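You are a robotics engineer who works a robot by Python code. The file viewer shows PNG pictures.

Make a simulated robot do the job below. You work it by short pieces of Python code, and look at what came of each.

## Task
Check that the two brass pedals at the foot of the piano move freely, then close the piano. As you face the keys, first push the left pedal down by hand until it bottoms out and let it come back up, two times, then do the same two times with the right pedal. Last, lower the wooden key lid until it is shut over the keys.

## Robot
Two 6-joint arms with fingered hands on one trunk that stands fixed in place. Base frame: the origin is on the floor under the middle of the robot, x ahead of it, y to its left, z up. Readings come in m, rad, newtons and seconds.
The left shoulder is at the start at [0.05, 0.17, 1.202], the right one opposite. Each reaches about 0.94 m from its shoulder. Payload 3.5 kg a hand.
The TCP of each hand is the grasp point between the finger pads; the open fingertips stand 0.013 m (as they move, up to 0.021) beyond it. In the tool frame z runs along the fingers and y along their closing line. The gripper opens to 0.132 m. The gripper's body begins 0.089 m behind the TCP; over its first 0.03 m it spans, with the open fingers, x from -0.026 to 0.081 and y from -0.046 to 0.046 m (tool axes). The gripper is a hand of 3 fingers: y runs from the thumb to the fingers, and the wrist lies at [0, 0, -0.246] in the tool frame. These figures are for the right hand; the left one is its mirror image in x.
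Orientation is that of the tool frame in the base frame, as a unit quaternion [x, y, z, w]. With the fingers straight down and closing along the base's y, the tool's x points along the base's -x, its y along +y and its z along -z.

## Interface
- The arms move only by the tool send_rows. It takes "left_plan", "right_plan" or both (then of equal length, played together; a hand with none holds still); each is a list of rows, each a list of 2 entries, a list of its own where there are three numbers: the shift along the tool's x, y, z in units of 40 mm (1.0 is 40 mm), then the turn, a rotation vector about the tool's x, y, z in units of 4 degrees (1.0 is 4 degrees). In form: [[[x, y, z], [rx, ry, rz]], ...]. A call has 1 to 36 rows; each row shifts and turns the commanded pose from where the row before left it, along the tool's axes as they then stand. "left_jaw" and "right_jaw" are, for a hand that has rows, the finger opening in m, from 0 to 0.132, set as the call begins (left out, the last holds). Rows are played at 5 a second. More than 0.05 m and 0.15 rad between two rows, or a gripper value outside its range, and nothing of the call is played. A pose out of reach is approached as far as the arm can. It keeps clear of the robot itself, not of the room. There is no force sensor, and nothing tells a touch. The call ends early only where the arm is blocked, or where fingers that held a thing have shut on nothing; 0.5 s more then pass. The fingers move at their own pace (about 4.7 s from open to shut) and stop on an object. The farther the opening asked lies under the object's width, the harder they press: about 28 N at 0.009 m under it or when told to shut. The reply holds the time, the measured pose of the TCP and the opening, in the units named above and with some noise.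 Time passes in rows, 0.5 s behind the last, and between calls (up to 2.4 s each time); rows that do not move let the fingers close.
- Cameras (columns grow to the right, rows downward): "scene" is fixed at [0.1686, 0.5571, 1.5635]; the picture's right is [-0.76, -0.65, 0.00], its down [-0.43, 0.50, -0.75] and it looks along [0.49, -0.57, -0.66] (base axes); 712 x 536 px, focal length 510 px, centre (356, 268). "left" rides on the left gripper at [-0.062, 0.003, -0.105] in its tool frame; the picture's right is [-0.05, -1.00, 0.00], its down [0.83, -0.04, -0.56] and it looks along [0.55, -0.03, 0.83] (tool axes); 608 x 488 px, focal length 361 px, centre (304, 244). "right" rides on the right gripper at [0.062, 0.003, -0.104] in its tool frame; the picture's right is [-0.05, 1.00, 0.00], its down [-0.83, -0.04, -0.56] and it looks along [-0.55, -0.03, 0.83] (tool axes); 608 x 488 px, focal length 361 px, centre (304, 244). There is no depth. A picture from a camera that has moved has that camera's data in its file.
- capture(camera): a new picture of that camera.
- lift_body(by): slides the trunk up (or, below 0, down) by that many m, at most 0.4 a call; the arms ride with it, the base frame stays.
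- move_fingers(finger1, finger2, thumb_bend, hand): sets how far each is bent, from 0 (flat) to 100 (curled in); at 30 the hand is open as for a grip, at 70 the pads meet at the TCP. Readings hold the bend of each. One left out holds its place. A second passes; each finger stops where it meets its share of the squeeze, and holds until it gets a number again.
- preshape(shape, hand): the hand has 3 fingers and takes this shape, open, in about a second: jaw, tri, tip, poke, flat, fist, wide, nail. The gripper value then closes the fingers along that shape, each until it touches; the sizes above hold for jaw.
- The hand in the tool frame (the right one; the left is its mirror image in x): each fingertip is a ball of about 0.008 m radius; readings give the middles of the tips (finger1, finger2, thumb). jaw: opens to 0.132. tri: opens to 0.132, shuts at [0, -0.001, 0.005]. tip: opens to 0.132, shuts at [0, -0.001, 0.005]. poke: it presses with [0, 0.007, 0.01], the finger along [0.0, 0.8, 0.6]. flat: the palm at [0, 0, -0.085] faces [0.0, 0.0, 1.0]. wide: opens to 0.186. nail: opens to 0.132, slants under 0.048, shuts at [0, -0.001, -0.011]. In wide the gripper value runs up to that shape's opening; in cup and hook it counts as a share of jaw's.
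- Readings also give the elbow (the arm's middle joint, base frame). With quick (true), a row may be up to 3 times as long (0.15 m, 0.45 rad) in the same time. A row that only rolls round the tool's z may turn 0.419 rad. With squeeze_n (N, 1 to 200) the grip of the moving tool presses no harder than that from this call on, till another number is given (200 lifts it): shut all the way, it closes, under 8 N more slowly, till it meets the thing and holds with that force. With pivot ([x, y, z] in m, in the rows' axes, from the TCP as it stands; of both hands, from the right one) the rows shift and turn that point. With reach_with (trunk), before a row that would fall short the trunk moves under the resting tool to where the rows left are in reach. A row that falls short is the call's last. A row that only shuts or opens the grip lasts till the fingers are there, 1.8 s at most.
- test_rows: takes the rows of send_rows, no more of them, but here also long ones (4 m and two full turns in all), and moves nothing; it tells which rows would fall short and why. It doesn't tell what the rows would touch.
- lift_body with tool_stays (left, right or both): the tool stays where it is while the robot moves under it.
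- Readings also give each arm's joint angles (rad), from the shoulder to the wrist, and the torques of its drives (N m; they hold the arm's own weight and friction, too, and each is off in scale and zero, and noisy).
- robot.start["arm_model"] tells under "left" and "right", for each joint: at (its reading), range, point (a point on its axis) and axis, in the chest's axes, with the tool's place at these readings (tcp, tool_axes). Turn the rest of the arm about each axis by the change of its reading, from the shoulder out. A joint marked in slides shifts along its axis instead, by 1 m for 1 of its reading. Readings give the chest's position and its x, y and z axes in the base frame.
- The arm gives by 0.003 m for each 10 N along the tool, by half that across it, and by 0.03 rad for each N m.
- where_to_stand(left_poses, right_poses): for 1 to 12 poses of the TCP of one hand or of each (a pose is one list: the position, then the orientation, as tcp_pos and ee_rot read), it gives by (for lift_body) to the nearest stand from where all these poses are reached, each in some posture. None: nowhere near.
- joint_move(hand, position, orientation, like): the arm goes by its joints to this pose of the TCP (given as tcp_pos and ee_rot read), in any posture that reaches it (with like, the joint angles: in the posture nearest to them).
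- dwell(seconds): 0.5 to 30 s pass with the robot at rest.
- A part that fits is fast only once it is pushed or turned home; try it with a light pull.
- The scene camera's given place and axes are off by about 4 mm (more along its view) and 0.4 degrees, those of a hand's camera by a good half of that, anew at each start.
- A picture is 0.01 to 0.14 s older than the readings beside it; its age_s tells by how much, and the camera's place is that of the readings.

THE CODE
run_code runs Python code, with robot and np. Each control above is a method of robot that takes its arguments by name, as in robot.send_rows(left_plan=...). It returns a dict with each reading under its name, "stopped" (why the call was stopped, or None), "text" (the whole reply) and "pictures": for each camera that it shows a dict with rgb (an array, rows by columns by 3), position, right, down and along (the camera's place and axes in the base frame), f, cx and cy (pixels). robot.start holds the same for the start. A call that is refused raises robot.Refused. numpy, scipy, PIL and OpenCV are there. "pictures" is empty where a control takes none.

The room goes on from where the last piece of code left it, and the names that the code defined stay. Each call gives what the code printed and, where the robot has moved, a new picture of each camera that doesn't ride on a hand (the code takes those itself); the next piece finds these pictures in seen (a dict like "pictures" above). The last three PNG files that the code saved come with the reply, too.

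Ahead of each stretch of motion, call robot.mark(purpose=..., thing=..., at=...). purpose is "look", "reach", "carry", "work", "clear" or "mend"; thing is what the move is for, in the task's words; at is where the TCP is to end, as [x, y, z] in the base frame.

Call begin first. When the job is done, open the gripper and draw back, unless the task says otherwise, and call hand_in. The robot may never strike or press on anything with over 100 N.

Request:
begin()

```text
The code runs in /workdir/runs/start0.
t: 0.0
left_tcp_pos: [0.5606, 0.35, 1.1284]
left_ee_rot: [0.0, 1.0, -0.001, -0.001]
left_width: 0.1322
left_shape: jaw
left_bend: [30.0, 30.0, 30.0]
left_fingertips: [[-0.0112, 0.0741, 0.0051], [0.0119, 0.073, 0.005], [0.0, -0.0748, 0.0042]]
left_joint angles: [0.339, 1.883, 0.0, 0.148, 0.0, -1.883, 1.232]
left_joint torques: [0.13, 12.44, 0.39, 7.35, 0.04, 0.03, -0.04]
left_elbow: [0.4718, 0.3175, 1.3463]
right_tcp_pos: [0.5017, -0.1782, 1.166]
right_ee_rot: [0.0, 1.0, 0.0, 0.001]
right_width: 0.1319
right_shape: jaw
right_bend: [30.0, 30.0, 30.0]
right_fingertips: [[0.0128, 0.0738, 0.0047], [-0.0127, 0.074, 0.0056], [0.0006, -0.0744, 0.0037]]
right_joint angles: [0.021, 2.011, 0.0, 0.077, 0.0, -2.011, -1.592]
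right_joint torques: [0.19, 9.87, 0.09, 7.27, -0.04, 0.11, 0.04]
right_elbow: [0.4107, -0.1794, 1.371]
trunk travel left (down, up): [-0.687, 0.023]
chest position: [0.0005, 0.0, 1.2013]
chest axes: [[1.0, -0.0002, -0.0009], [0.0002, 1.0, -0.0002], [0.0009, 0.0002, 1.0]]
at 0 s; pictures: scene
```

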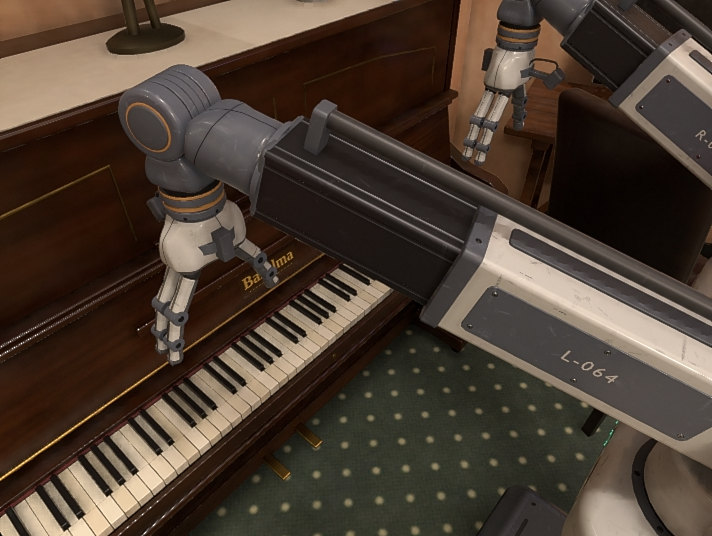

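```python
from PIL import Image
import pprint
st=robot.start
for k,v in st.items():
    if k not in('pictures','text'): print(k, v)
P={}
for c in ['scene','left','right']:
    r=robot.capture(camera=c)
    p=r['pictures'][c]; P[c]=p
    print(c,{k:v for k,v in p.items() if k!='rgb'})
    Image.fromarray(p['rgb']).resize((p['rgb'].shape[1]*2,p['rgb'].shape[0]*2),Image.LANCZOS).save(c+'0.png')
```

```text
stopped None
t 0.0
left_tcp_pos [0.5606, 0.35, 1.1284]
left_ee_rot [0.0, 1.0, -0.001, -0.001]
left_width 0.1322
left_shape jaw
left_bend [30.0, 30.0, 30.0]
left_fingertips [[-0.0112, 0.0741, 0.0051], [0.0119, 0.073, 0.005], [0.0, -0.0748, 0.0042]]
left_joint angles [0.339, 1.883, 0.0, 0.148, 0.0, -1.883, 1.232]
left_joint torques [0.13, 12.44, 0.39, 7.35, 0.04, 0.03, -0.04]
left_elbow [0.4718, 0.3175, 1.3463]
right_tcp_pos [0.5017, -0.1782, 1.166]
right_ee_rot [0.0, 1.0, 0.0, 0.001]
right_width 0.1319
right_shape jaw
right_bend [30.0, 30.0, 30.0]
right_fingertips [[0.0128, 0.0738, 0.0047], [-0.0127, 0.074, 0.0056], [0.0006, -0.0744, 0.0037]]
right_joint angles [0.021, 2.011, 0.0, 0.077, 0.0, -2.011, -1.592]
right_joint torques [0.19, 9.87, 0.09, 7.27, -0.04, 0.11, 0.04]
right_elbow [0.4107, -0.1794, 1.371]
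trunk travel left (down, up) [-0.687, 0.023]
chest position [0.0005, 0.0, 1.2013]
chest axes [[1.0, -0.0002, -0.0009], [0.0002, 1.0, -0.0002], [0.0009, 0.0002, 1.0]]
arm_model {'left': {'at': [0.33807, 1.88338, 0.0, 0.14783, 0.0, -1.88304, 1.23255], 'range': [[-1.8675, 1.8675], [0.66323, 2.40855], [0.0, 0.0], [0.0, 0.27925], [-2.86234, 2.86234], [-2.00713, 2.00713], [-3.00197, 3.00197]], 'point': [[0.0491, 0.1698, -0.1292], [0.0489, 0.1697, 0.0008], [0.3182, 0.2644, 0.0933], [0.4687, 0.3173, 0.1451], [0.4687, 0.3173, 0.1451], [0.5585, 0.3489, 0.1759], [0.5585, 0.3489, 0.1109]], 'axis': [[-0.0009, -0.0002, 1.0], [0.3316, -0.9434, 0.0001], [0.0, 0.0, 0.0], [0.8974, 0.3155, 0.3083], [-0.8974, -0.3155, -0.3083], [0.3316, -0.9434, 0.0], [-0.0011, -0.0004, 1.0]], 'slides': [False, False, False, True, False, False, False], 'tcp': [0.5588, 0.3489, -0.0705], 'tool_axes': [[-1.0, 0.0002, -0.0011], [0.0002, 1.0, 0.0004], [0.0011, 0.0004, -1.0]]}, 'right': {'at': [0.02112, 2.01132, 0.0, 0.07697, 0.00017, -2.0101, -1.59157], 'range': [[-1.8675, 1.8675], [0.66323, 2.40855], [0.0, 0.0], [0.0, 0.27925], [-2.86234, 2.86234], [-2.00713, 2.00713], [-3.00197, 3.00197]], 'point': [[0.0491, -0.1702, -0.1292], [0.0489, -0.1703, 0.0008], [0.3201, -0.176, 0.1289], [0.4078, -0.1779, 0.1704], [0.4078, -0.1779, 0.1704], [0.4982, -0.1798, 0.2131], [0.4983, -0.1797, 0.1481]], 'axis': [[0.0009, 0.0002, -1.0], [-0.021, -0.9998, -0.0002], [0.0, 0.0, 0.0], [0.9039, -0.0191, 0.4272], [0.9039, -0.0191, 0.4272], [-0.021, -0.9998, -0.0004], [0.0022, 0.0003, -1.0]], 'slides': [False, False, False, True, False, False, False], 'tcp': [0.4987, -0.1797, -0.0333], 'tool_axes': [[-1.0, 0.0001, -0.0022], [0.0001, 1.0, 0.0003], [0.0022, 0.0003, -1.0]]}}
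scene {'position': array([0.1686, 0.5571, 1.5635]), 'right': array([-0.7586, -0.6515,  0.    ]), 'down': array([-0.4292,  0.4998, -0.7523]), 'along': array([ 0.4902, -0.5708, -0.6588]), 'f': 509.7, 'cx': 356.0, 'cy': 268.0, 'age_s': 0.118}
left {'position': array([0.6227, 0.3524, 1.2331]), 'right': array([ 5.070e-02, -9.987e-01, -6.000e-04]), 'down': array([-0.8318, -0.0425,  0.5535]), 'along': array([-0.5527, -0.0277, -0.8329]), 'f': 360.6, 'cx': 304.0, 'cy': 244.0, 'age_s': 0.034}
right {'position': array([ 0.4379, -0.1765,  1.2711]), 'right': array([0.052 , 0.9986, 0.0014]), 'down': array([ 0.8305, -0.044 ,  0.5553]), 'along': array([ 0.5547, -0.0276, -0.8316]), 'f': 360.6, 'cx': 304.0, 'cy': 244.0, 'age_s': 0.04}
at 0 s; pictures: scene0.png, left0.png, right0.png
```

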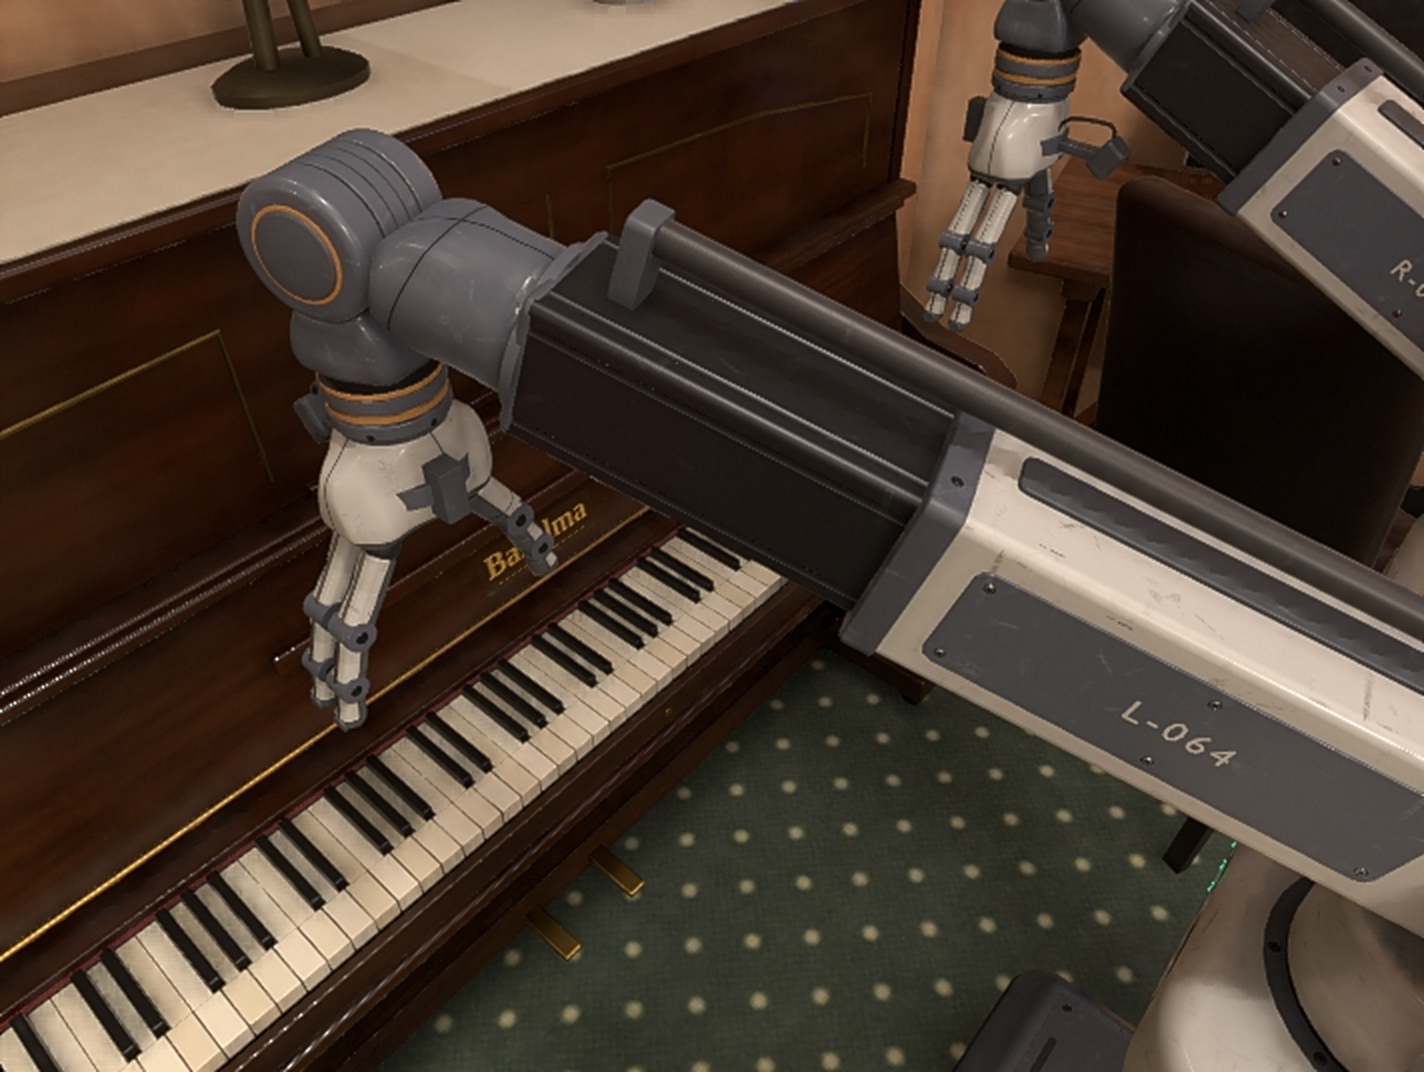

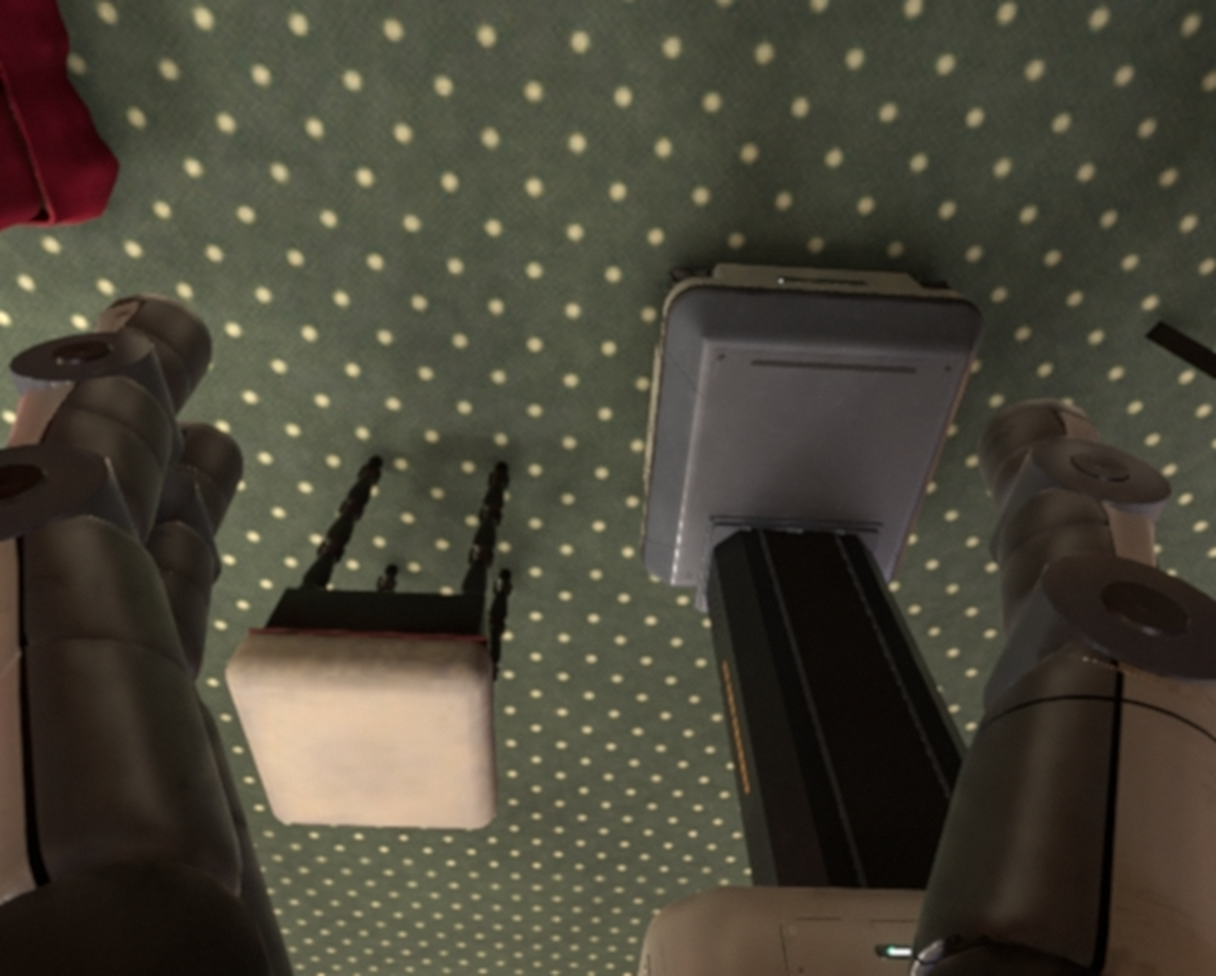

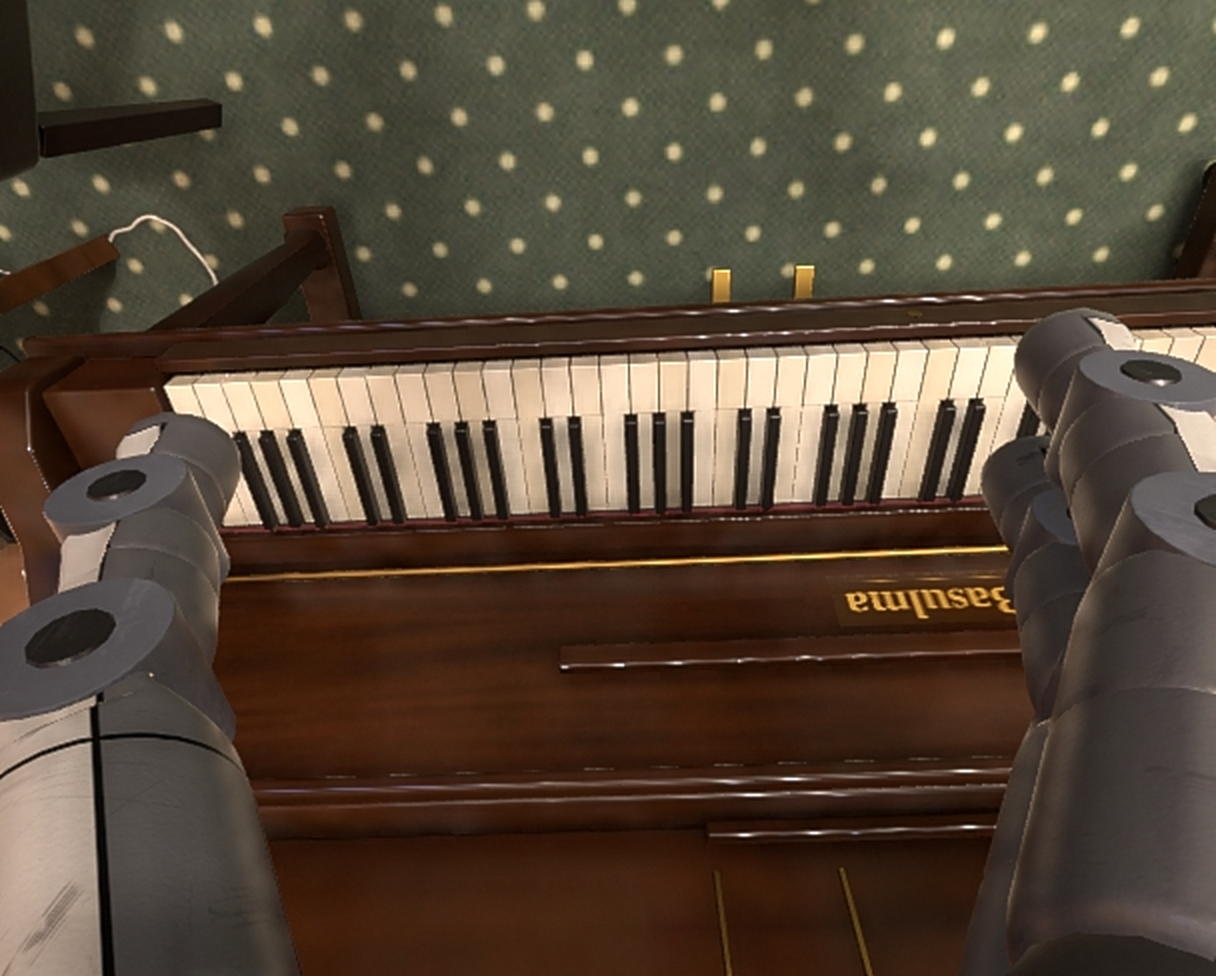

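```python
from PIL import ImageDraw
def crop(p,box,s,name,gamma=0.6,grid=10):
    im=p['rgb'] if isinstance(p,dict) else p
    im=(255*(im/255.)**gamma).astype(np.uint8)
    I=Image.fromarray(im).crop(box).resize(((box[2]-box[0])*s,(box[3]-box[1])*s),Image.BICUBIC)
    d=ImageDraw.Draw(I)
    for u in range((box[0]//grid+1)*grid,box[2],grid):
        x=(u-box[0]+0.5)*s; d.line([x,0,x,6],fill=(0,255,255)); 
        if u%(2*grid)==0: d.text((x+2,6),str(u),fill=(0,255,255))
    for v in range((box[1]//grid+1)*grid,box[3],grid):
        y=(v-box[1]+0.5)*s; d.line([0,y,6,y],fill=(0,255,255)); 
        if v%(2*grid)==0: d.text((8,y-4),str(v),fill=(0,255,255))
    I.save(name)
def ray(p,u,v):
    d=np.array(p['along'])+np.array(p['right'])*(u-p['cx'])/p['f']+np.array(p['down'])*(v-p['cy'])/p['f']
    return np.array(p['position']),d/np.linalg.norm(d)
def hit(p,u,v,ax,val):
    o,d=ray(p,u,v); return o+d*(val-o[ax])/d[ax]
def tri(*obs):
    A=np.zeros((3,3));b=np.zeros(3);R=[]
    for p,u,v in obs:
        o,d=ray(p,u,v);M=np.eye(3)-np.outer(d,d);A+=M;b+=M@o;R.append((o,M))
    x=np.linalg.solve(A,b); return x,[round(float(np.linalg.norm(M@(x-o))),4) for o,M in R]
def proj(p,X):
    d=np.array(X)-p['position'];z=d@p['along']
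    return p['cx']+p['f']*(d@p['right'])/z,p['cy']+p['f']*(d@p['down'])/z
np.set_printoptions(precision=4,suppress=True)
crop(P['scene'],(0,180,440,536),3,'a.png')
crop(P['right'],(0,90,608,488),2,'b.png')
crop(P['scene'],(330,0,712,400),3,'c.png')
```

```text
at 0 s; pictures: a.png, b.png, c.png
```

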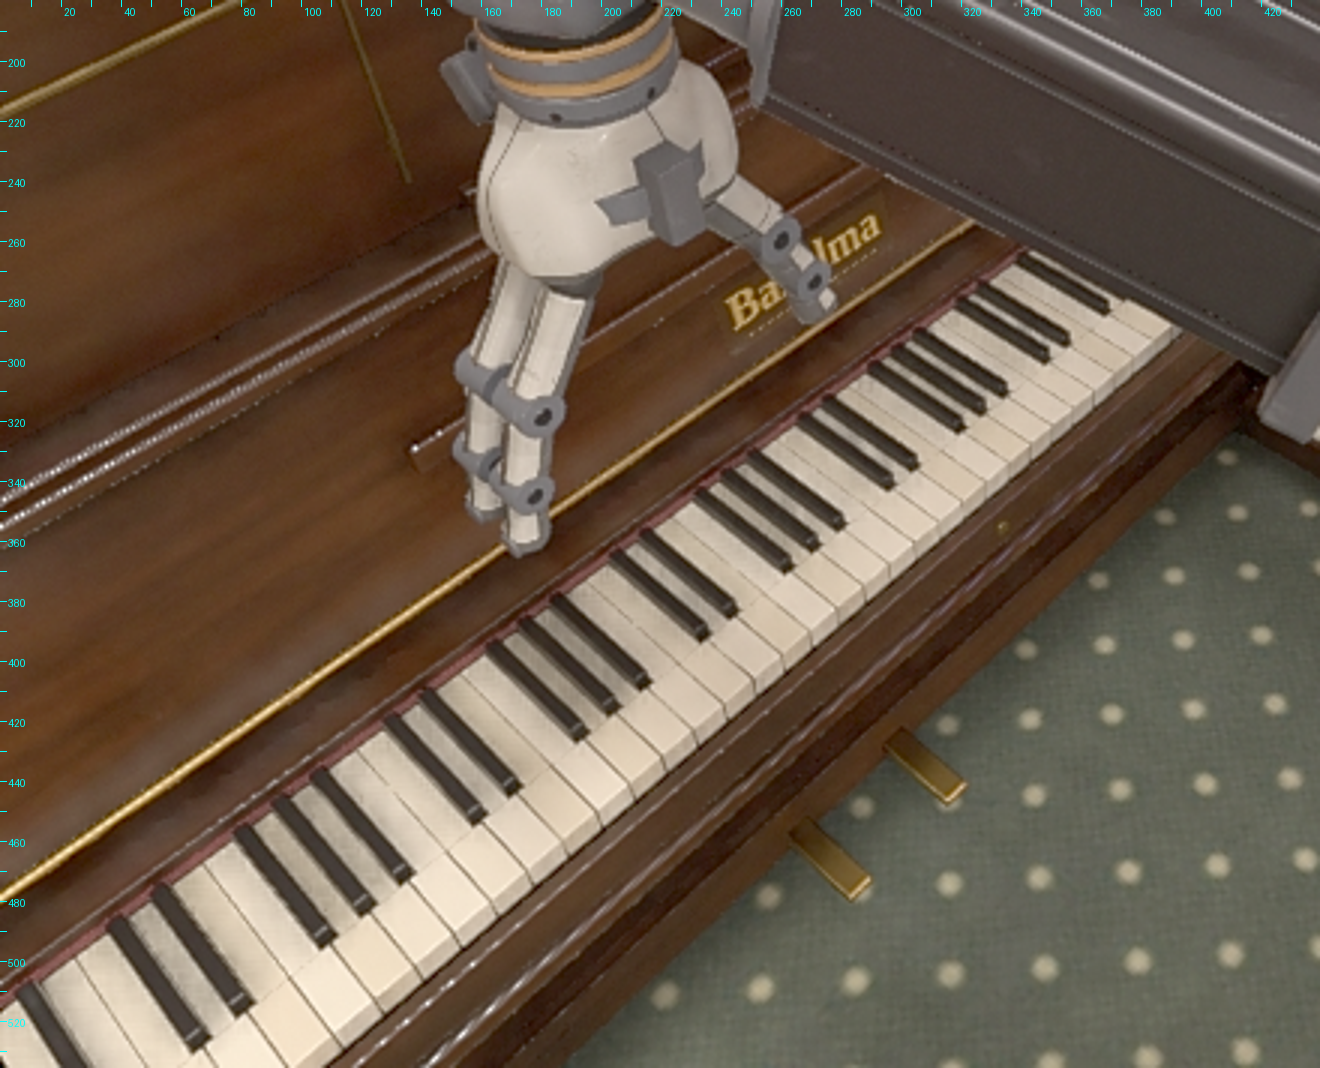

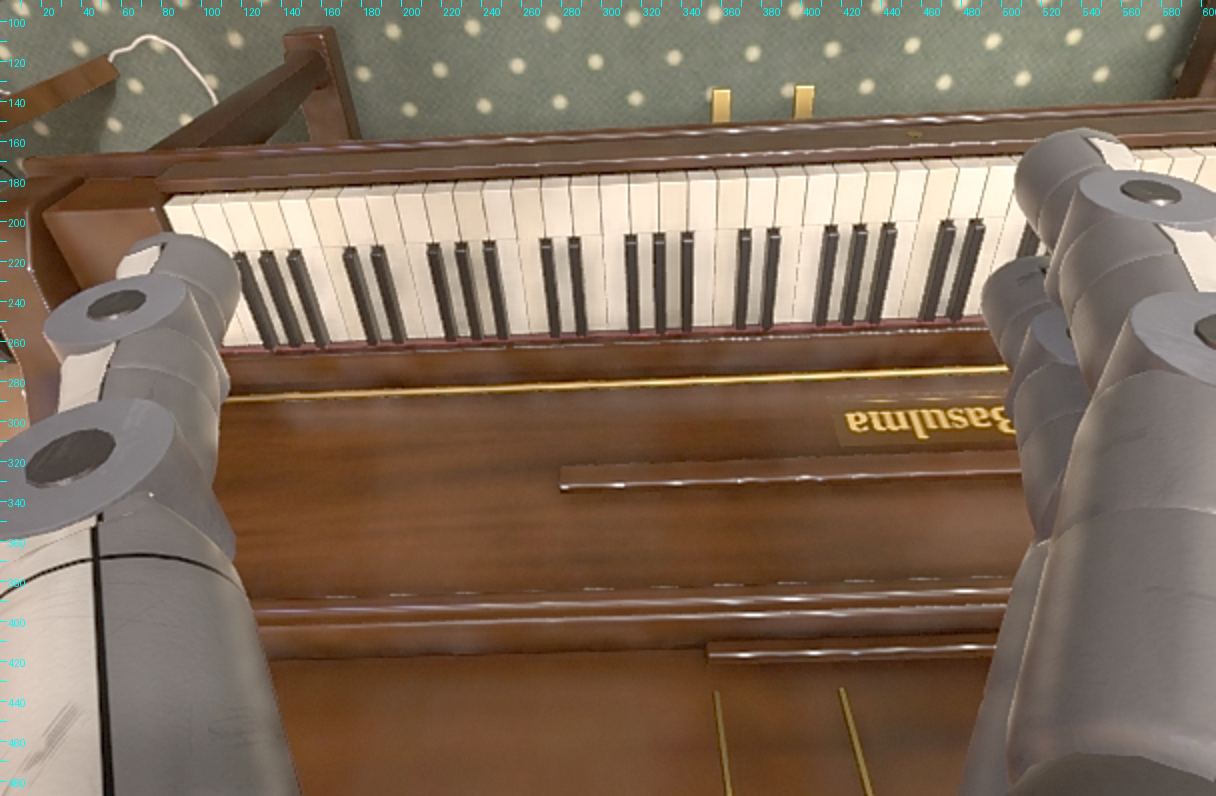

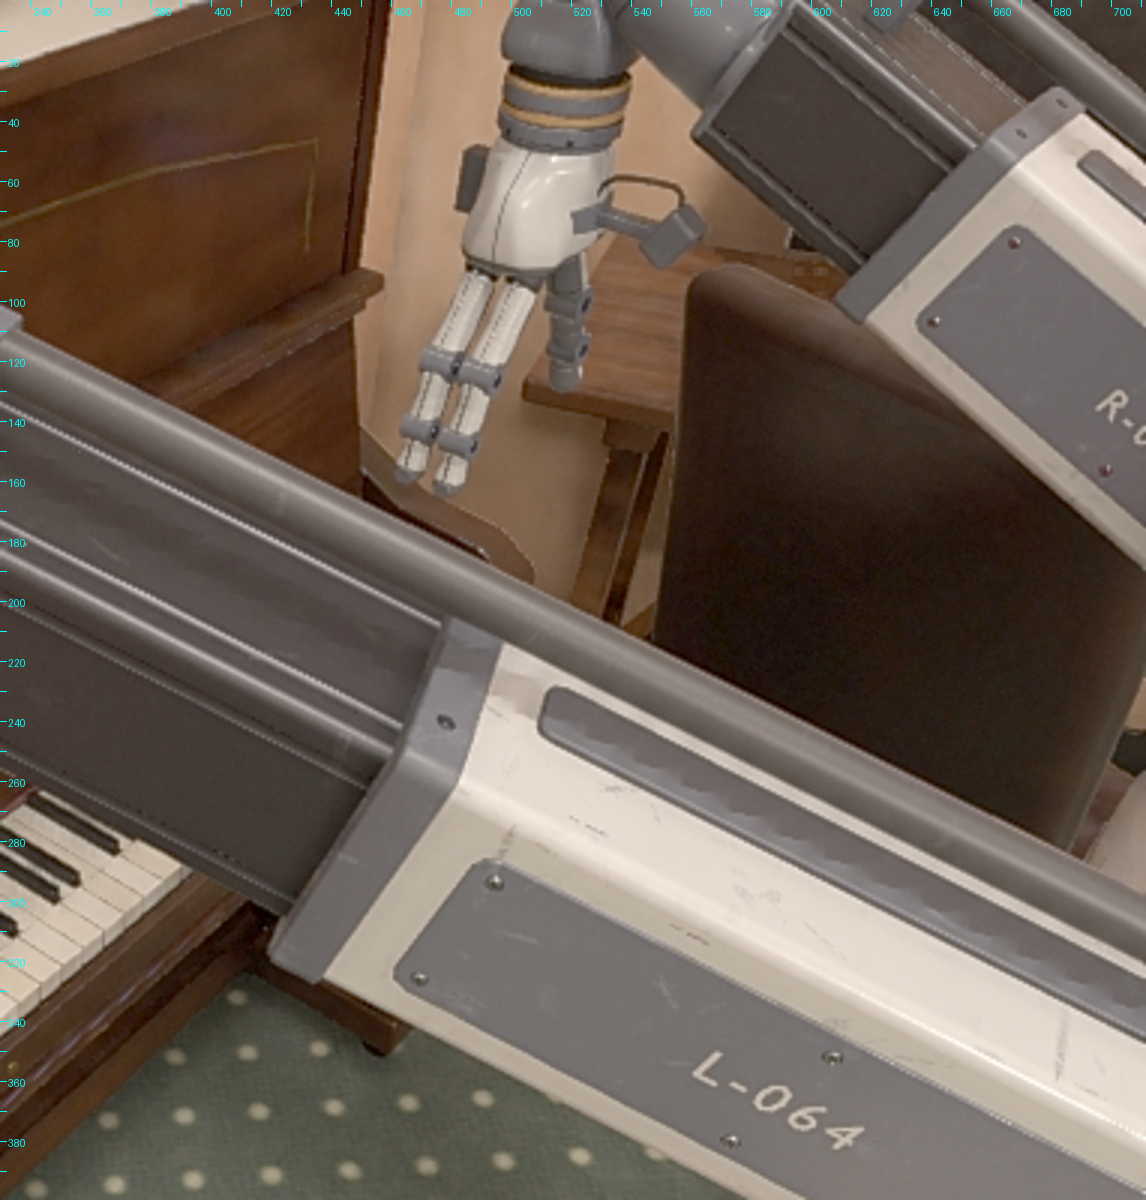

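```python
crop(P['scene'],(240,330,380,500),7,'a.png')
crop(P['right'],(330,110,520,330),5,'b.png')
crop(P['scene'],(0,210,310,400),4,'c.png',gamma=0.5)
```

```text
at 0 s; pictures: a.png, b.png, c.png
```

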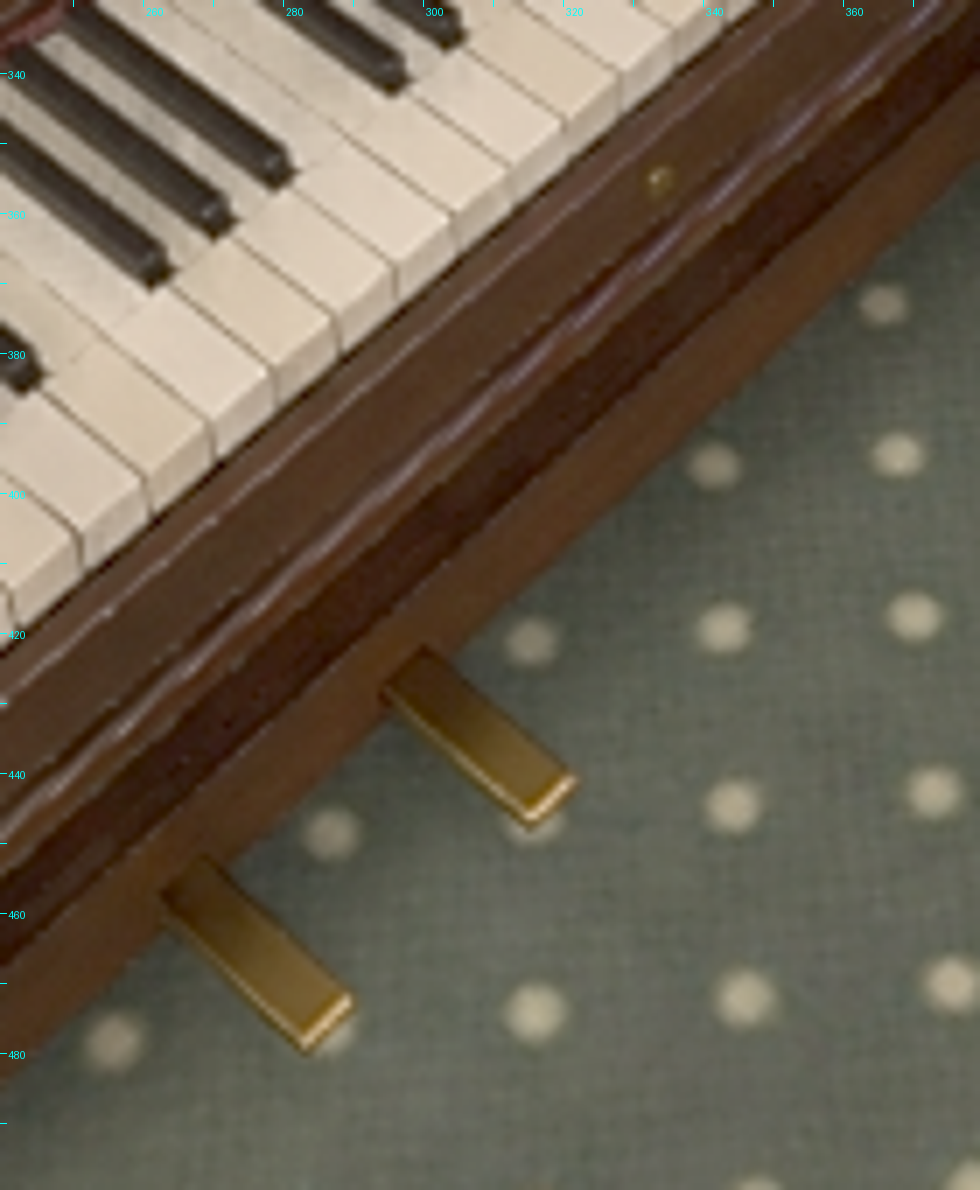

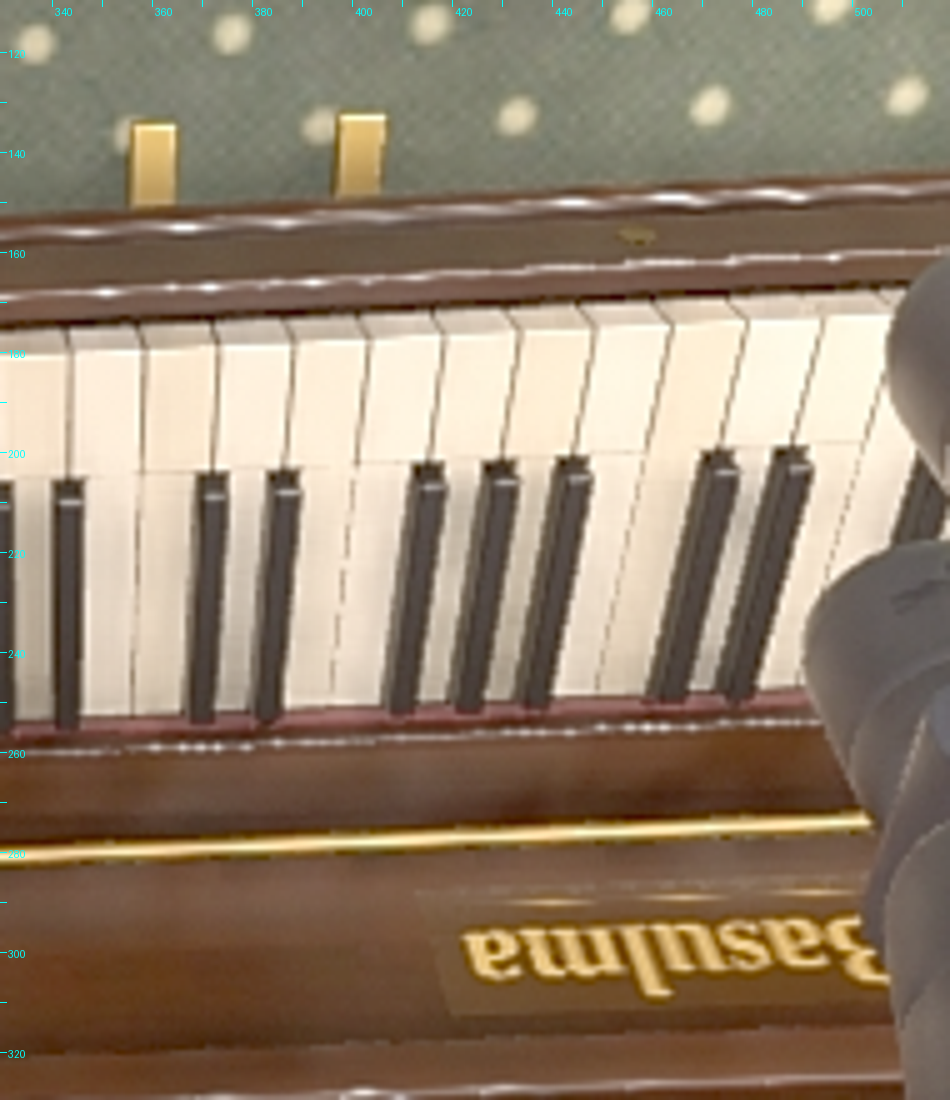

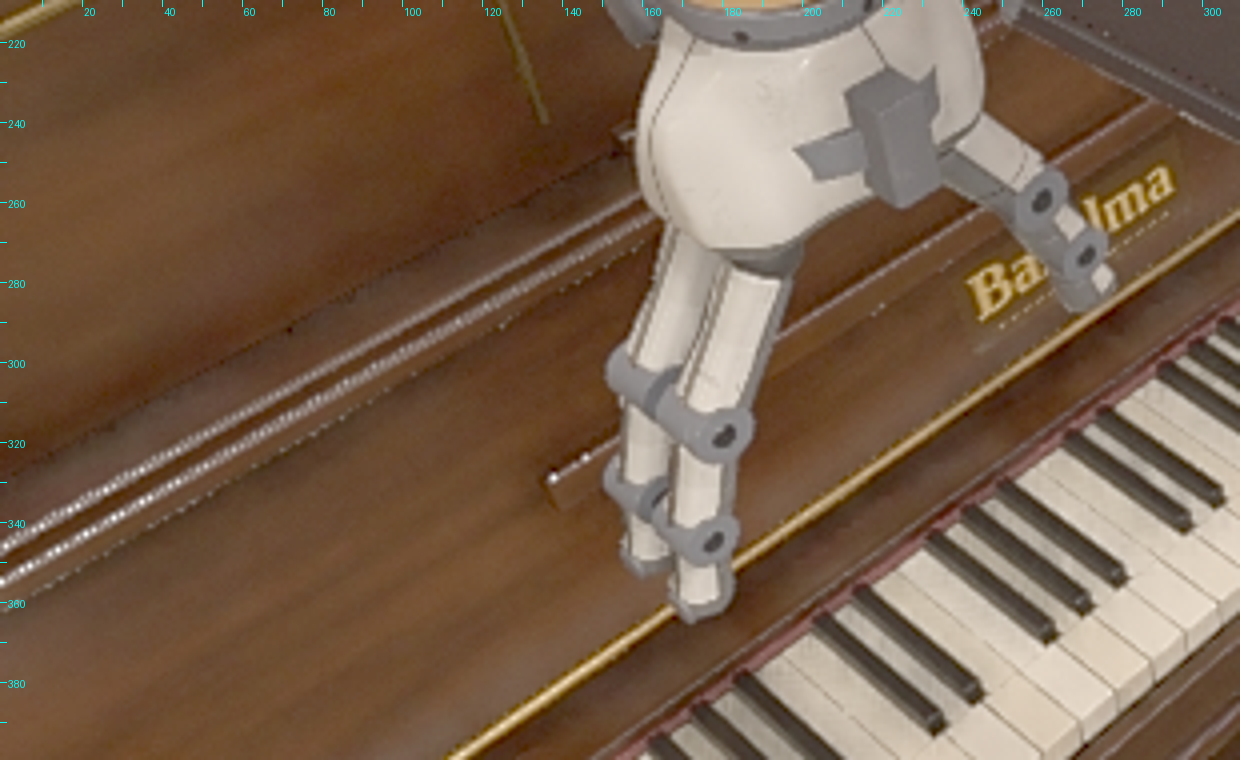

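```python
S,Rr,L=P['scene'],P['right'],P['left']
for n,a,b in [('Lped+',(283,478.5),(406.2,132)),('Lped-',(289.5,472.3),(397.3,132.4)),('Rped+',(315.3,446.3),(364.2,133.8)),('Rped-',(321.3,440.8),(355.8,134)),('keyhole',(333.5,355),(456.5,156.3)),('a',(292.5,256),(422,296)),('blk',(320,322),(443.5,201)),('blk2',(303.5,335.5),(473,199.5))]:
    print(n,tri((S,*a),(Rr,*b)))
# floor dots
for a in [(316,474),(346,472),(375.5,470),(344.3,444.5),(372.8,442.7),(343,419),(370,417.5)]:
    X=hit(S,*a,2,0); print(a,X,np.round(proj(Rr,X),1))
# lines along y (approx): intersect planes
def line_from(pa,a1,a2,pb,b1,b2):
    oa,d1=ray(pa,*a1);_,d2=ray(pa,*a2);na=np.cross(d1,d2)
    ob,e1=ray(pb,*b1);_,e2=ray(pb,*b2);nb=np.cross(e1,e2)
    na/=np.linalg.norm(na);nb/=np.linalg.norm(nb)
    print('  normals',na,nb)
    out=[]
    for y in (-0.3,0,0.3):
        A=np.array([[na[0],na[2]],[nb[0],nb[2]]]);b=np.array([na@oa-na[1]*y,nb@ob-nb[1]*y]);x=np.linalg.solve(A,b);out.append([x[0],y,x[1]])
    return np.array(out)
print('hinge',line_from(S,(0,479),(323,254),Rr,(116,289),(502,274)))
print('lid hl1',line_from(S,(0,354.5),(160,264),Rr,(130,395),(502,384.5)))
print('lid hl2',line_from(S,(0,346),(158,260),Rr,(130,402.5),(502,393)))
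print('front hl',line_from(S,(240,446),(372,331),Rr,(330,156),(520,147.5)))
```

```text
Lped+ (array([0.8094, 0.1428, 0.0831]), [0.0028, 0.0028])
Lped- (array([0.811 , 0.1151, 0.0776]), [0.0028, 0.0028])
Rped+ (array([0.8079, 0.0051, 0.0847]), [0.0031, 0.0031])
Rped- (array([ 0.808 , -0.0221,  0.0817]), [0.003, 0.003])
keyhole (array([0.6575, 0.0604, 0.7073]), [0.0009, 0.0009])
a (array([ 0.8374, -0.0079,  0.8399]), [0.0019, 0.0019])
blk (array([0.7171, 0.0363, 0.7478]), [0.0016, 0.0016])
blk2 (array([0.7188, 0.0851, 0.7447]), [0.0017, 0.0017])
(316, 474) [0.7796 0.0413 0.    ] [371.9 118.5]
(346, 472) [ 0.7115 -0.026   0.    ] [352.7  98.7]
(375.5, 470) [ 0.6442 -0.0926  0.    ] [332.6  78. ]
(344.3, 444.5) [ 0.7791 -0.0939  0.    ] [332.5 120.5]
(372.8, 442.7) [ 0.7112 -0.1609  0.    ] [312.4 100.9]
(343, 419) [ 0.8467 -0.1631 -0.    ] [313.2 140.9]
(370, 417.5) [ 0.7792 -0.2289  0.    ] [293.5 122.6]
  normals [-0.7553  0.0037 -0.6554] [ 0.7697 -0.0023  0.6384]
hinge [[ 0.8569 -0.3     0.7655]
 [ 0.8455  0.      0.7803]
 [ 0.8342  0.3     0.795 ]]
  normals [-0.6388  0.0022 -0.7694] [ 0.5626 -0.0043  0.8267]
lid hl1 [[ 0.885  -0.3     0.9662]
 [ 0.8805  0.      0.9708]
 [ 0.8761  0.3     0.9754]]
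  normals [-0.6295  0.0134 -0.7769] [ 0.5468 -0.0061  0.8372]
lid hl2 [[ 0.8222 -0.3     1.0192]
 [ 0.841   0.      1.0091]
 [ 0.8599  0.3     0.999 ]]
  normals [-0.8721  0.0137 -0.4891] [ 0.9386 -0.0058  0.345 ]
front hl [[ 0.6615 -0.3     0.6607]
 [ 0.6579  0.      0.6754]
 [ 0.6544  0.3     0.6901]]
at 0 s; pictures: none, as the robot has not moved
```

```python
from scipy.spatial.transform import Rotation as Rot, Slerp
def Rtool(pitch,yaw=0,roll=0):
    # pitch: degrees below horizontal of tool z; roll 0: tool y along +Y
    R0=Rot.from_quat([0,1,0,0])
    return Rot.from_euler('z',yaw,degrees=True)*Rot.from_euler('y',pitch-90,degrees=True)*R0*Rot.from_euler('z',roll,degrees=True)
print(Rtool(45).as_matrix())
cmd={h:(np.array(st[h+'_tcp_pos']),Rot.from_quat(st[h+'_ee_rot'])) for h in('left','right')}
def rows_for(start,poses):
    p,R=start;rows=[]
    for q,Q in poses:
        rows.append([(R.inv().apply(np.array(q)-p)/0.04).tolist(),(np.degrees((R.inv()*Q).as_rotvec())/4).tolist()]);p,R=np.array(q),Q
    return rows
def seg(a,b,v=0.035,w=0.11,n=None,ease=True):
    d=np.linalg.norm(np.array(b[0])-a[0]);an=(a[1].inv()*b[1]).magnitude()
    if n is None: n=max(1,int(np.ceil(max(d/v,an/w)*(1.25 if ease else 1))))
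    out=[];rv=(a[1].inv()*b[1]).as_rotvec()
    for i in range(1,n+1):
        t=i/n
        if ease: t=0.5*t+0.5*(3*t*t-2*t**3)
        out.append((np.array(a[0])+(np.array(b[0])-a[0])*t,a[1]*Rot.from_rotvec(rv*t)))
    return out
def show(r,h):
    print('t',r['t'],'stop',r['stopped'],'pos',r[h+'_tcp_pos'],'err',np.array(r[h+'_tcp_pos'])-cmd[h][0],'rerr',np.degrees((Rot.from_quat(r[h+'_ee_rot'])*cmd[h][1].inv()).as_rotvec()).round(2),'\n   q',r[h+'_joint angles'],'tau',r[h+'_joint torques'],'bend',r[h+'_bend'],'w',r[h+'_width'],'chest',r['chest position'])
def play(h,poses,**kw):
    global last
    r=robot.send_rows(**{h+'_plan':rows_for(cmd[h],poses)},**kw)
    cmd[h]=(np.array(poses[-1][0]),poses[-1][1]);last=r;show(r,h);return r
def pl(p,R): return list(map(float,p))+list(map(float,R.as_quat()))
for pit in (40,45,50,55):
    r=robot.where_to_stand(left_poses=[pl([0.83,0.13,0.03],Rtool(pit,-3)),pl([0.83,-0.01,0.03],Rtool(pit,-12))])
    print(pit,r['text'][:300])
print('chair foot',hit(Rr,110,57,2,0),hit(S,588,435,2,0),hit(L,577,165,2,0))
print('chair leg top',hit(Rr,20,66,2,0.42))
print('base corners',hit(L,335,140,2,0.0),hit(L,485,150,2,0.0),tri((L,480,152),(S,512,488)),tri((L,474,184),(S,533.5,504)))
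print('pedal root',hit(S,266,455,2,0.06),hit(S,286,475.4,2,0.06))
for z in (0.6,0.65,0.7): print('front edge',hit(Rr,400,149.5,2,z),hit(S,300,410,2,z))
```

```text
[[-0.7071  0.      0.7071]
 [ 0.      1.      0.    ]
 [-0.7071  0.     -0.7071]]
40 by: None
45 by: None
50 by: None
55 by: None
chair foot [ 0.5469 -0.7915  0.    ] [ 0.176 -0.658  0.   ] [ 0.1937 -0.648   0.    ]
chair leg top [ 0.5177 -0.7858  0.42  ]
base corners [0.2395 0.2266 0.    ] [ 0.2311 -0.3009  0.    ] (array([ 0.273 , -0.2159,  0.1647]), [0.0137, 0.0137]) (array([ 0.2046, -0.1781,  0.2454]), [0.0052, 0.0052])
pedal root [0.9192 0.119  0.06  ] [0.8226 0.124  0.06  ]
front edge [ 0.679  -0.0049  0.6   ] [0.6723 0.1577 0.6   ]
front edge [ 0.661  -0.0177  0.65  ] [0.6462 0.1784 0.65  ]
front edge [ 0.6431 -0.0305  0.7   ] [0.62   0.1991 0.7   ]
at 0 s; pictures: scene
```

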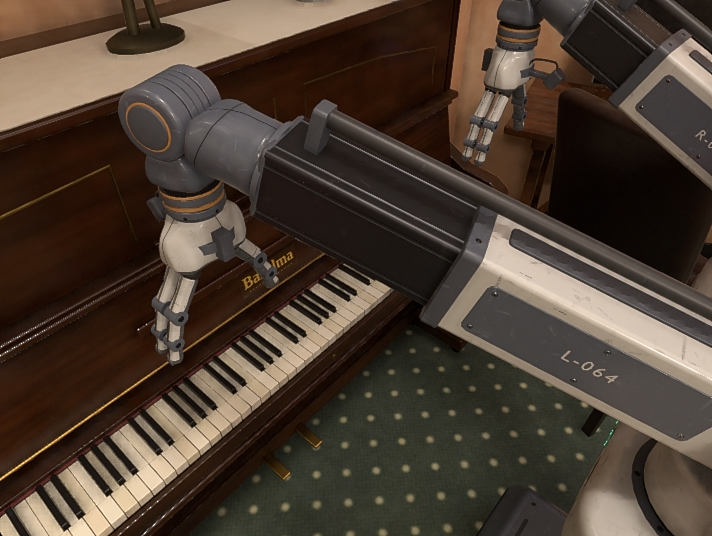

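```python
import time
t0=time.time()
for h,y,yaw in (('left',0.125,-3),('left',-0.01,-13),('right',-0.01,12)):
  for z in (0.03,0.05,0.08):
    out=[]
    for pit in (30,40,50,60):
        r=robot.where_to_stand(**{h+'_poses':[pl([0.83,y,z],Rtool(pit,yaw))]})
        out.append(r['text'][:60])
    print(h,y,z,out)
print(time.time()-t0, r.keys())
```

```text
left 0.125 0.03 ['by: None', 'by: None', 'by: None', 'by: None']
left 0.125 0.05 ['by: None', 'by: None', 'by: None', 'by: None']
left 0.125 0.08 ['by: None', 'by: None', 'by: None', 'by: None']
left -0.01 0.03 ['by: None', 'by: None', 'by: None', 'by: None']
left -0.01 0.05 ['by: None', 'by: None', 'by: None', 'by: None']
left -0.01 0.08 ['by: None', 'by: None', 'by: None', 'by: None']
right -0.01 0.03 ['by: None', 'by: None', 'by: None', 'by: None']
right -0.01 0.05 ['by: None', 'by: None', 'by: None', 'by: None']
right -0.01 0.08 ['by: None', 'by: None', 'by: None', 'by: None']
6.779275178909302 dict_keys(['stopped', 'text', 'by', 'pictures'])
at 0 s; pictures: scene
```

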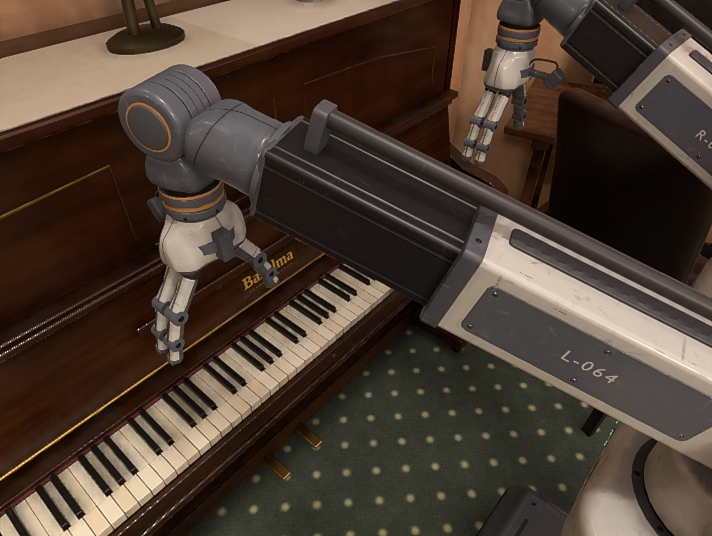

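```python
for z in (0.1,0.15,0.2,0.3,0.4,0.5,0.6,0.717):
    r=robot.where_to_stand(left_poses=[pl([0.83,0.125,z],Rtool(45,-3))]); print(z,r['by'])
for y,yaw in((0.125,-3),(-0.01,-13)):
  for pit in (45,50,55):
    r=robot.test_rows(left_plan=rows_for(cmd['left'],[([0.52,0.16,0.95],Rtool(70,-3)),([0.83,y,0.80],Rtool(pit,yaw)),([0.83,y,0.707],Rtool(pit,yaw))]))
    print(y,pit,r['text'])
```

```text
0.1 None
0.15 None
0.2 -0.6
0.3 -0.6
0.4 -0.6
0.5 -0.5
0.6 -0.4
0.717 -0.3
0.125 45 left hand would fall short: row 1, 2 (row 1: joint 3 at its end (1 is at the shoulder); short by 0.071 m and 0.087 rad; another posture of the arm reaches the last pose; with reach_with the robot looks for a place from which the rows are in reach)
left fingertips at the last pose, as now bent (base frame): [[0.846, 0.198, 0.714], [0.829, 0.199, 0.697], [0.829, 0.05, 0.705]]
0.125 50 left hand would fall short: row 1, 2 (row 1: joint 3 at its end (1 is at the shoulder); short by 0.071 m and 0.087 rad; another posture of the arm reaches the last pose; with reach_with the robot looks for a place from which the rows are in reach)
left fingertips at the last pose, as now bent (base frame): [[0.846, 0.198, 0.713], [0.828, 0.199, 0.697], [0.829, 0.05, 0.705]]
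0.125 55 left hand would fall short: row 1, 3 (row 1: joint 3 at its end (1 is at the shoulder); short by 0.071 m and 0.087 rad; the last pose is in reach with the trunk moved by -0.05 m; with reach_with the robot looks for a place from which the rows are in reach)
left fingertips at the last pose, as now bent (base frame): [[0.847, 0.198, 0.711], [0.827, 0.199, 0.698], [0.829, 0.05, 0.705]]
-0.01 45 left hand would fall short: row 1, 2, 3 (row 1: joint 3 at its end (1 is at the shoulder); short by 0.071 m and 0.087 rad; the last pose is in reach with the trunk moved by -0.05 m; with reach_with the robot looks for a place from which the rows are in reach)
left fingertips at the last pose, as now bent (base frame): [[0.858, 0.059, 0.713], [0.842, 0.063, 0.696], [0.816, -0.084, 0.705]]
-0.01 50 left hand would fall short: row 1, 2, 3 (row 1: joint 3 at its end (1 is at the shoulder); short by 0.071 m and 0.087 rad; the last pose is in reach with the trunk moved by -0.05 m; with reach_with the robot looks for a place from which the rows are in reach)
left fingertips at the last pose, as now bent (base frame): [[0.859, 0.059, 0.712], [0.841, 0.064, 0.697], [0.816, -0.084, 0.705]]
-0.01 55 left hand would fall short: row 1, 2, 3 (row 1: joint 3 at its end (1 is at the shoulder); short by 0.071 m and 0.087 rad; the last pose is in reach with the trunk moved by -0.1 m; with reach_with the robot looks for a place from which the rows are in reach)
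left fingertips at the last pose, as now bent (base frame): [[0.859, 0.059, 0.711], [0.84, 0.064, 0.697], [0.816, -0.083, 0.705]]
at 0 s; pictures: scene
```

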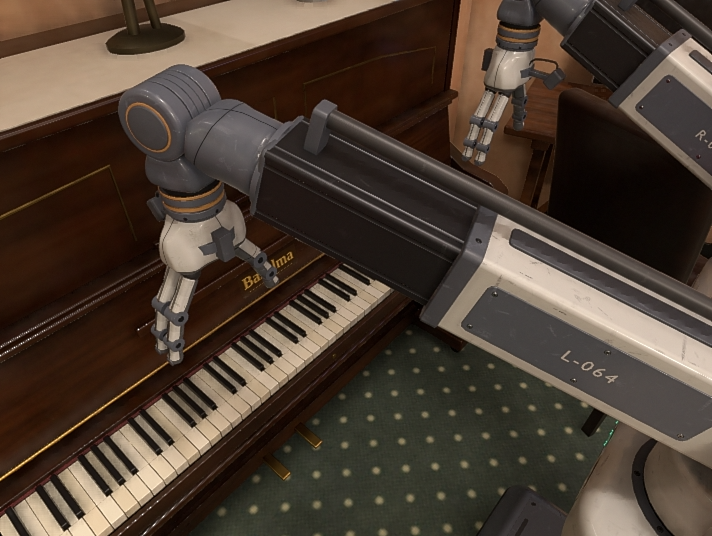

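```python
def ext(h,p,R,cz=1.2013):
    sh=np.array([0.0494,0.17 if h=='left' else -0.17,cz+0.0008]);w=np.array(p)-R.apply([0,0,0.2464]);d=w-sh
    L0=np.linalg.norm(np.array(st['arm_model']['left']['point'][5])-st['arm_model']['left']['point'][1])-0.14783
    n=np.linalg.norm(d)
    return round(n-L0,4),round(np.degrees(np.arcsin(d[2]/n)),1),round(np.degrees(np.arctan2(d[1],d[0])),1),round(np.degrees(np.arccos(d@R.apply([0,0,1])/n)),1)
A=([0.54,0.15,0.90],Rtool(80,-3))
print(ext('left',*A))
print(robot.test_rows(left_plan=rows_for(cmd['left'],seg(cmd['left'],A)))['text'])
for y,yaw in((0.125,-3),(-0.01,-13)):
  for pit in (38,42,45):
    B=([0.83,y,0.78],Rtool(pit,yaw));C=([0.83,y,0.707],Rtool(pit,yaw))
    ps=seg(cmd['left'],A,v=0.05)+seg(A,B)+seg(B,C,n=4)
    r=robot.test_rows(left_plan=rows_for(cmd['left'],ps))
    print(y,pit,len(ps),ext('left',*C),r['text'].split('\n')[0])
```

```text
(np.float64(0.0321), np.float64(-7.6), np.float64(-2.3), np.float64(72.4))
every row is in reach
left fingertips at the last pose, as now bent (base frame): [[0.556, 0.223, 0.898], [0.533, 0.224, 0.894], [0.536, 0.075, 0.897]]
0.125 38 24 (np.float64(0.2607), np.float64(-30.3), np.float64(-3.4), np.float64(7.7)) every row is in reach
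0.125 42 24 (np.float64(0.2638), np.float64(-28.9), np.float64(-3.4), np.float64(13.1)) every row is in reach
0.125 45 24 (np.float64(0.2672), np.float64(-27.8), np.float64(-3.4), np.float64(17.2)) every row is in reach
-0.01 38 25 (np.float64(0.2773), np.float64(-29.5), np.float64(-13.0), np.float64(8.5)) every row is in reach
-0.01 42 25 (np.float64(0.2806), np.float64(-28.1), np.float64(-13.0), np.float64(13.9)) left hand would fall short: row 25 (row 25: joint 3 at its end (1 is at the shoulder); short by 0.004 m and 0.0 rad; the last pose is in reach with the trunk moved by -0.15 m; with reach_with the robot looks for a place from which the rows are in reach)
-0.01 45 25 (np.float64(0.2842), np.float64(-27.1), np.float64(-13.0), np.float64(17.9)) left hand would fall short: row 25 (row 25: joint 3 at its end (1 is at the shoulder); short by 0.012 m and 0.0 rad; the last pose is in reach with the trunk moved by -0.05 m; with reach_with the robot looks for a place from which the rows are in reach)
at 0 s; pictures: scene
```

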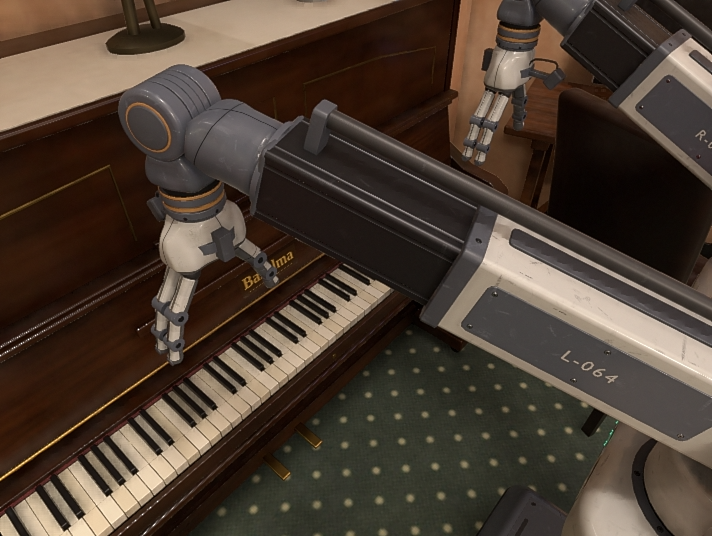

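```python
robot.mark(purpose='reach',thing='left pedal',at=[0.825,0.125,0.09])
r=robot.preshape(shape='poke',hand='left'); show(r,'left'); print(r['left_fingertips'])
s=robot.capture(camera='scene')['pictures']['scene']
crop(s,(110,170,310,390),5,'a.png',gamma=0.8)
l=robot.capture(camera='left')['pictures']['left']
crop(l,(0,0,608,488),2,'b.png',gamma=0.8,grid=20)
```

```text
t 1.6 stop None pos [0.5604, 0.35, 1.1289] err [-0.0002  0.      0.0005] rerr [0. 0. 0.] 
   q [0.339, 1.883, 0.0, 0.148, 0.0, -1.885, 1.232] tau [0.15, 12.4, 0.38, 7.09, 0.02, 0.04, -0.03] bend [74.0, 74.0, 100.0] w 0.0001 chest [0.0005, 0.0, 1.2013]
[[-0.0115, 0.0137, -0.0177], [0.0122, 0.0139, -0.0182], [-0.0004, 0.0255, -0.0146]]
at 2 s; pictures: scene, a.png, b.png
```

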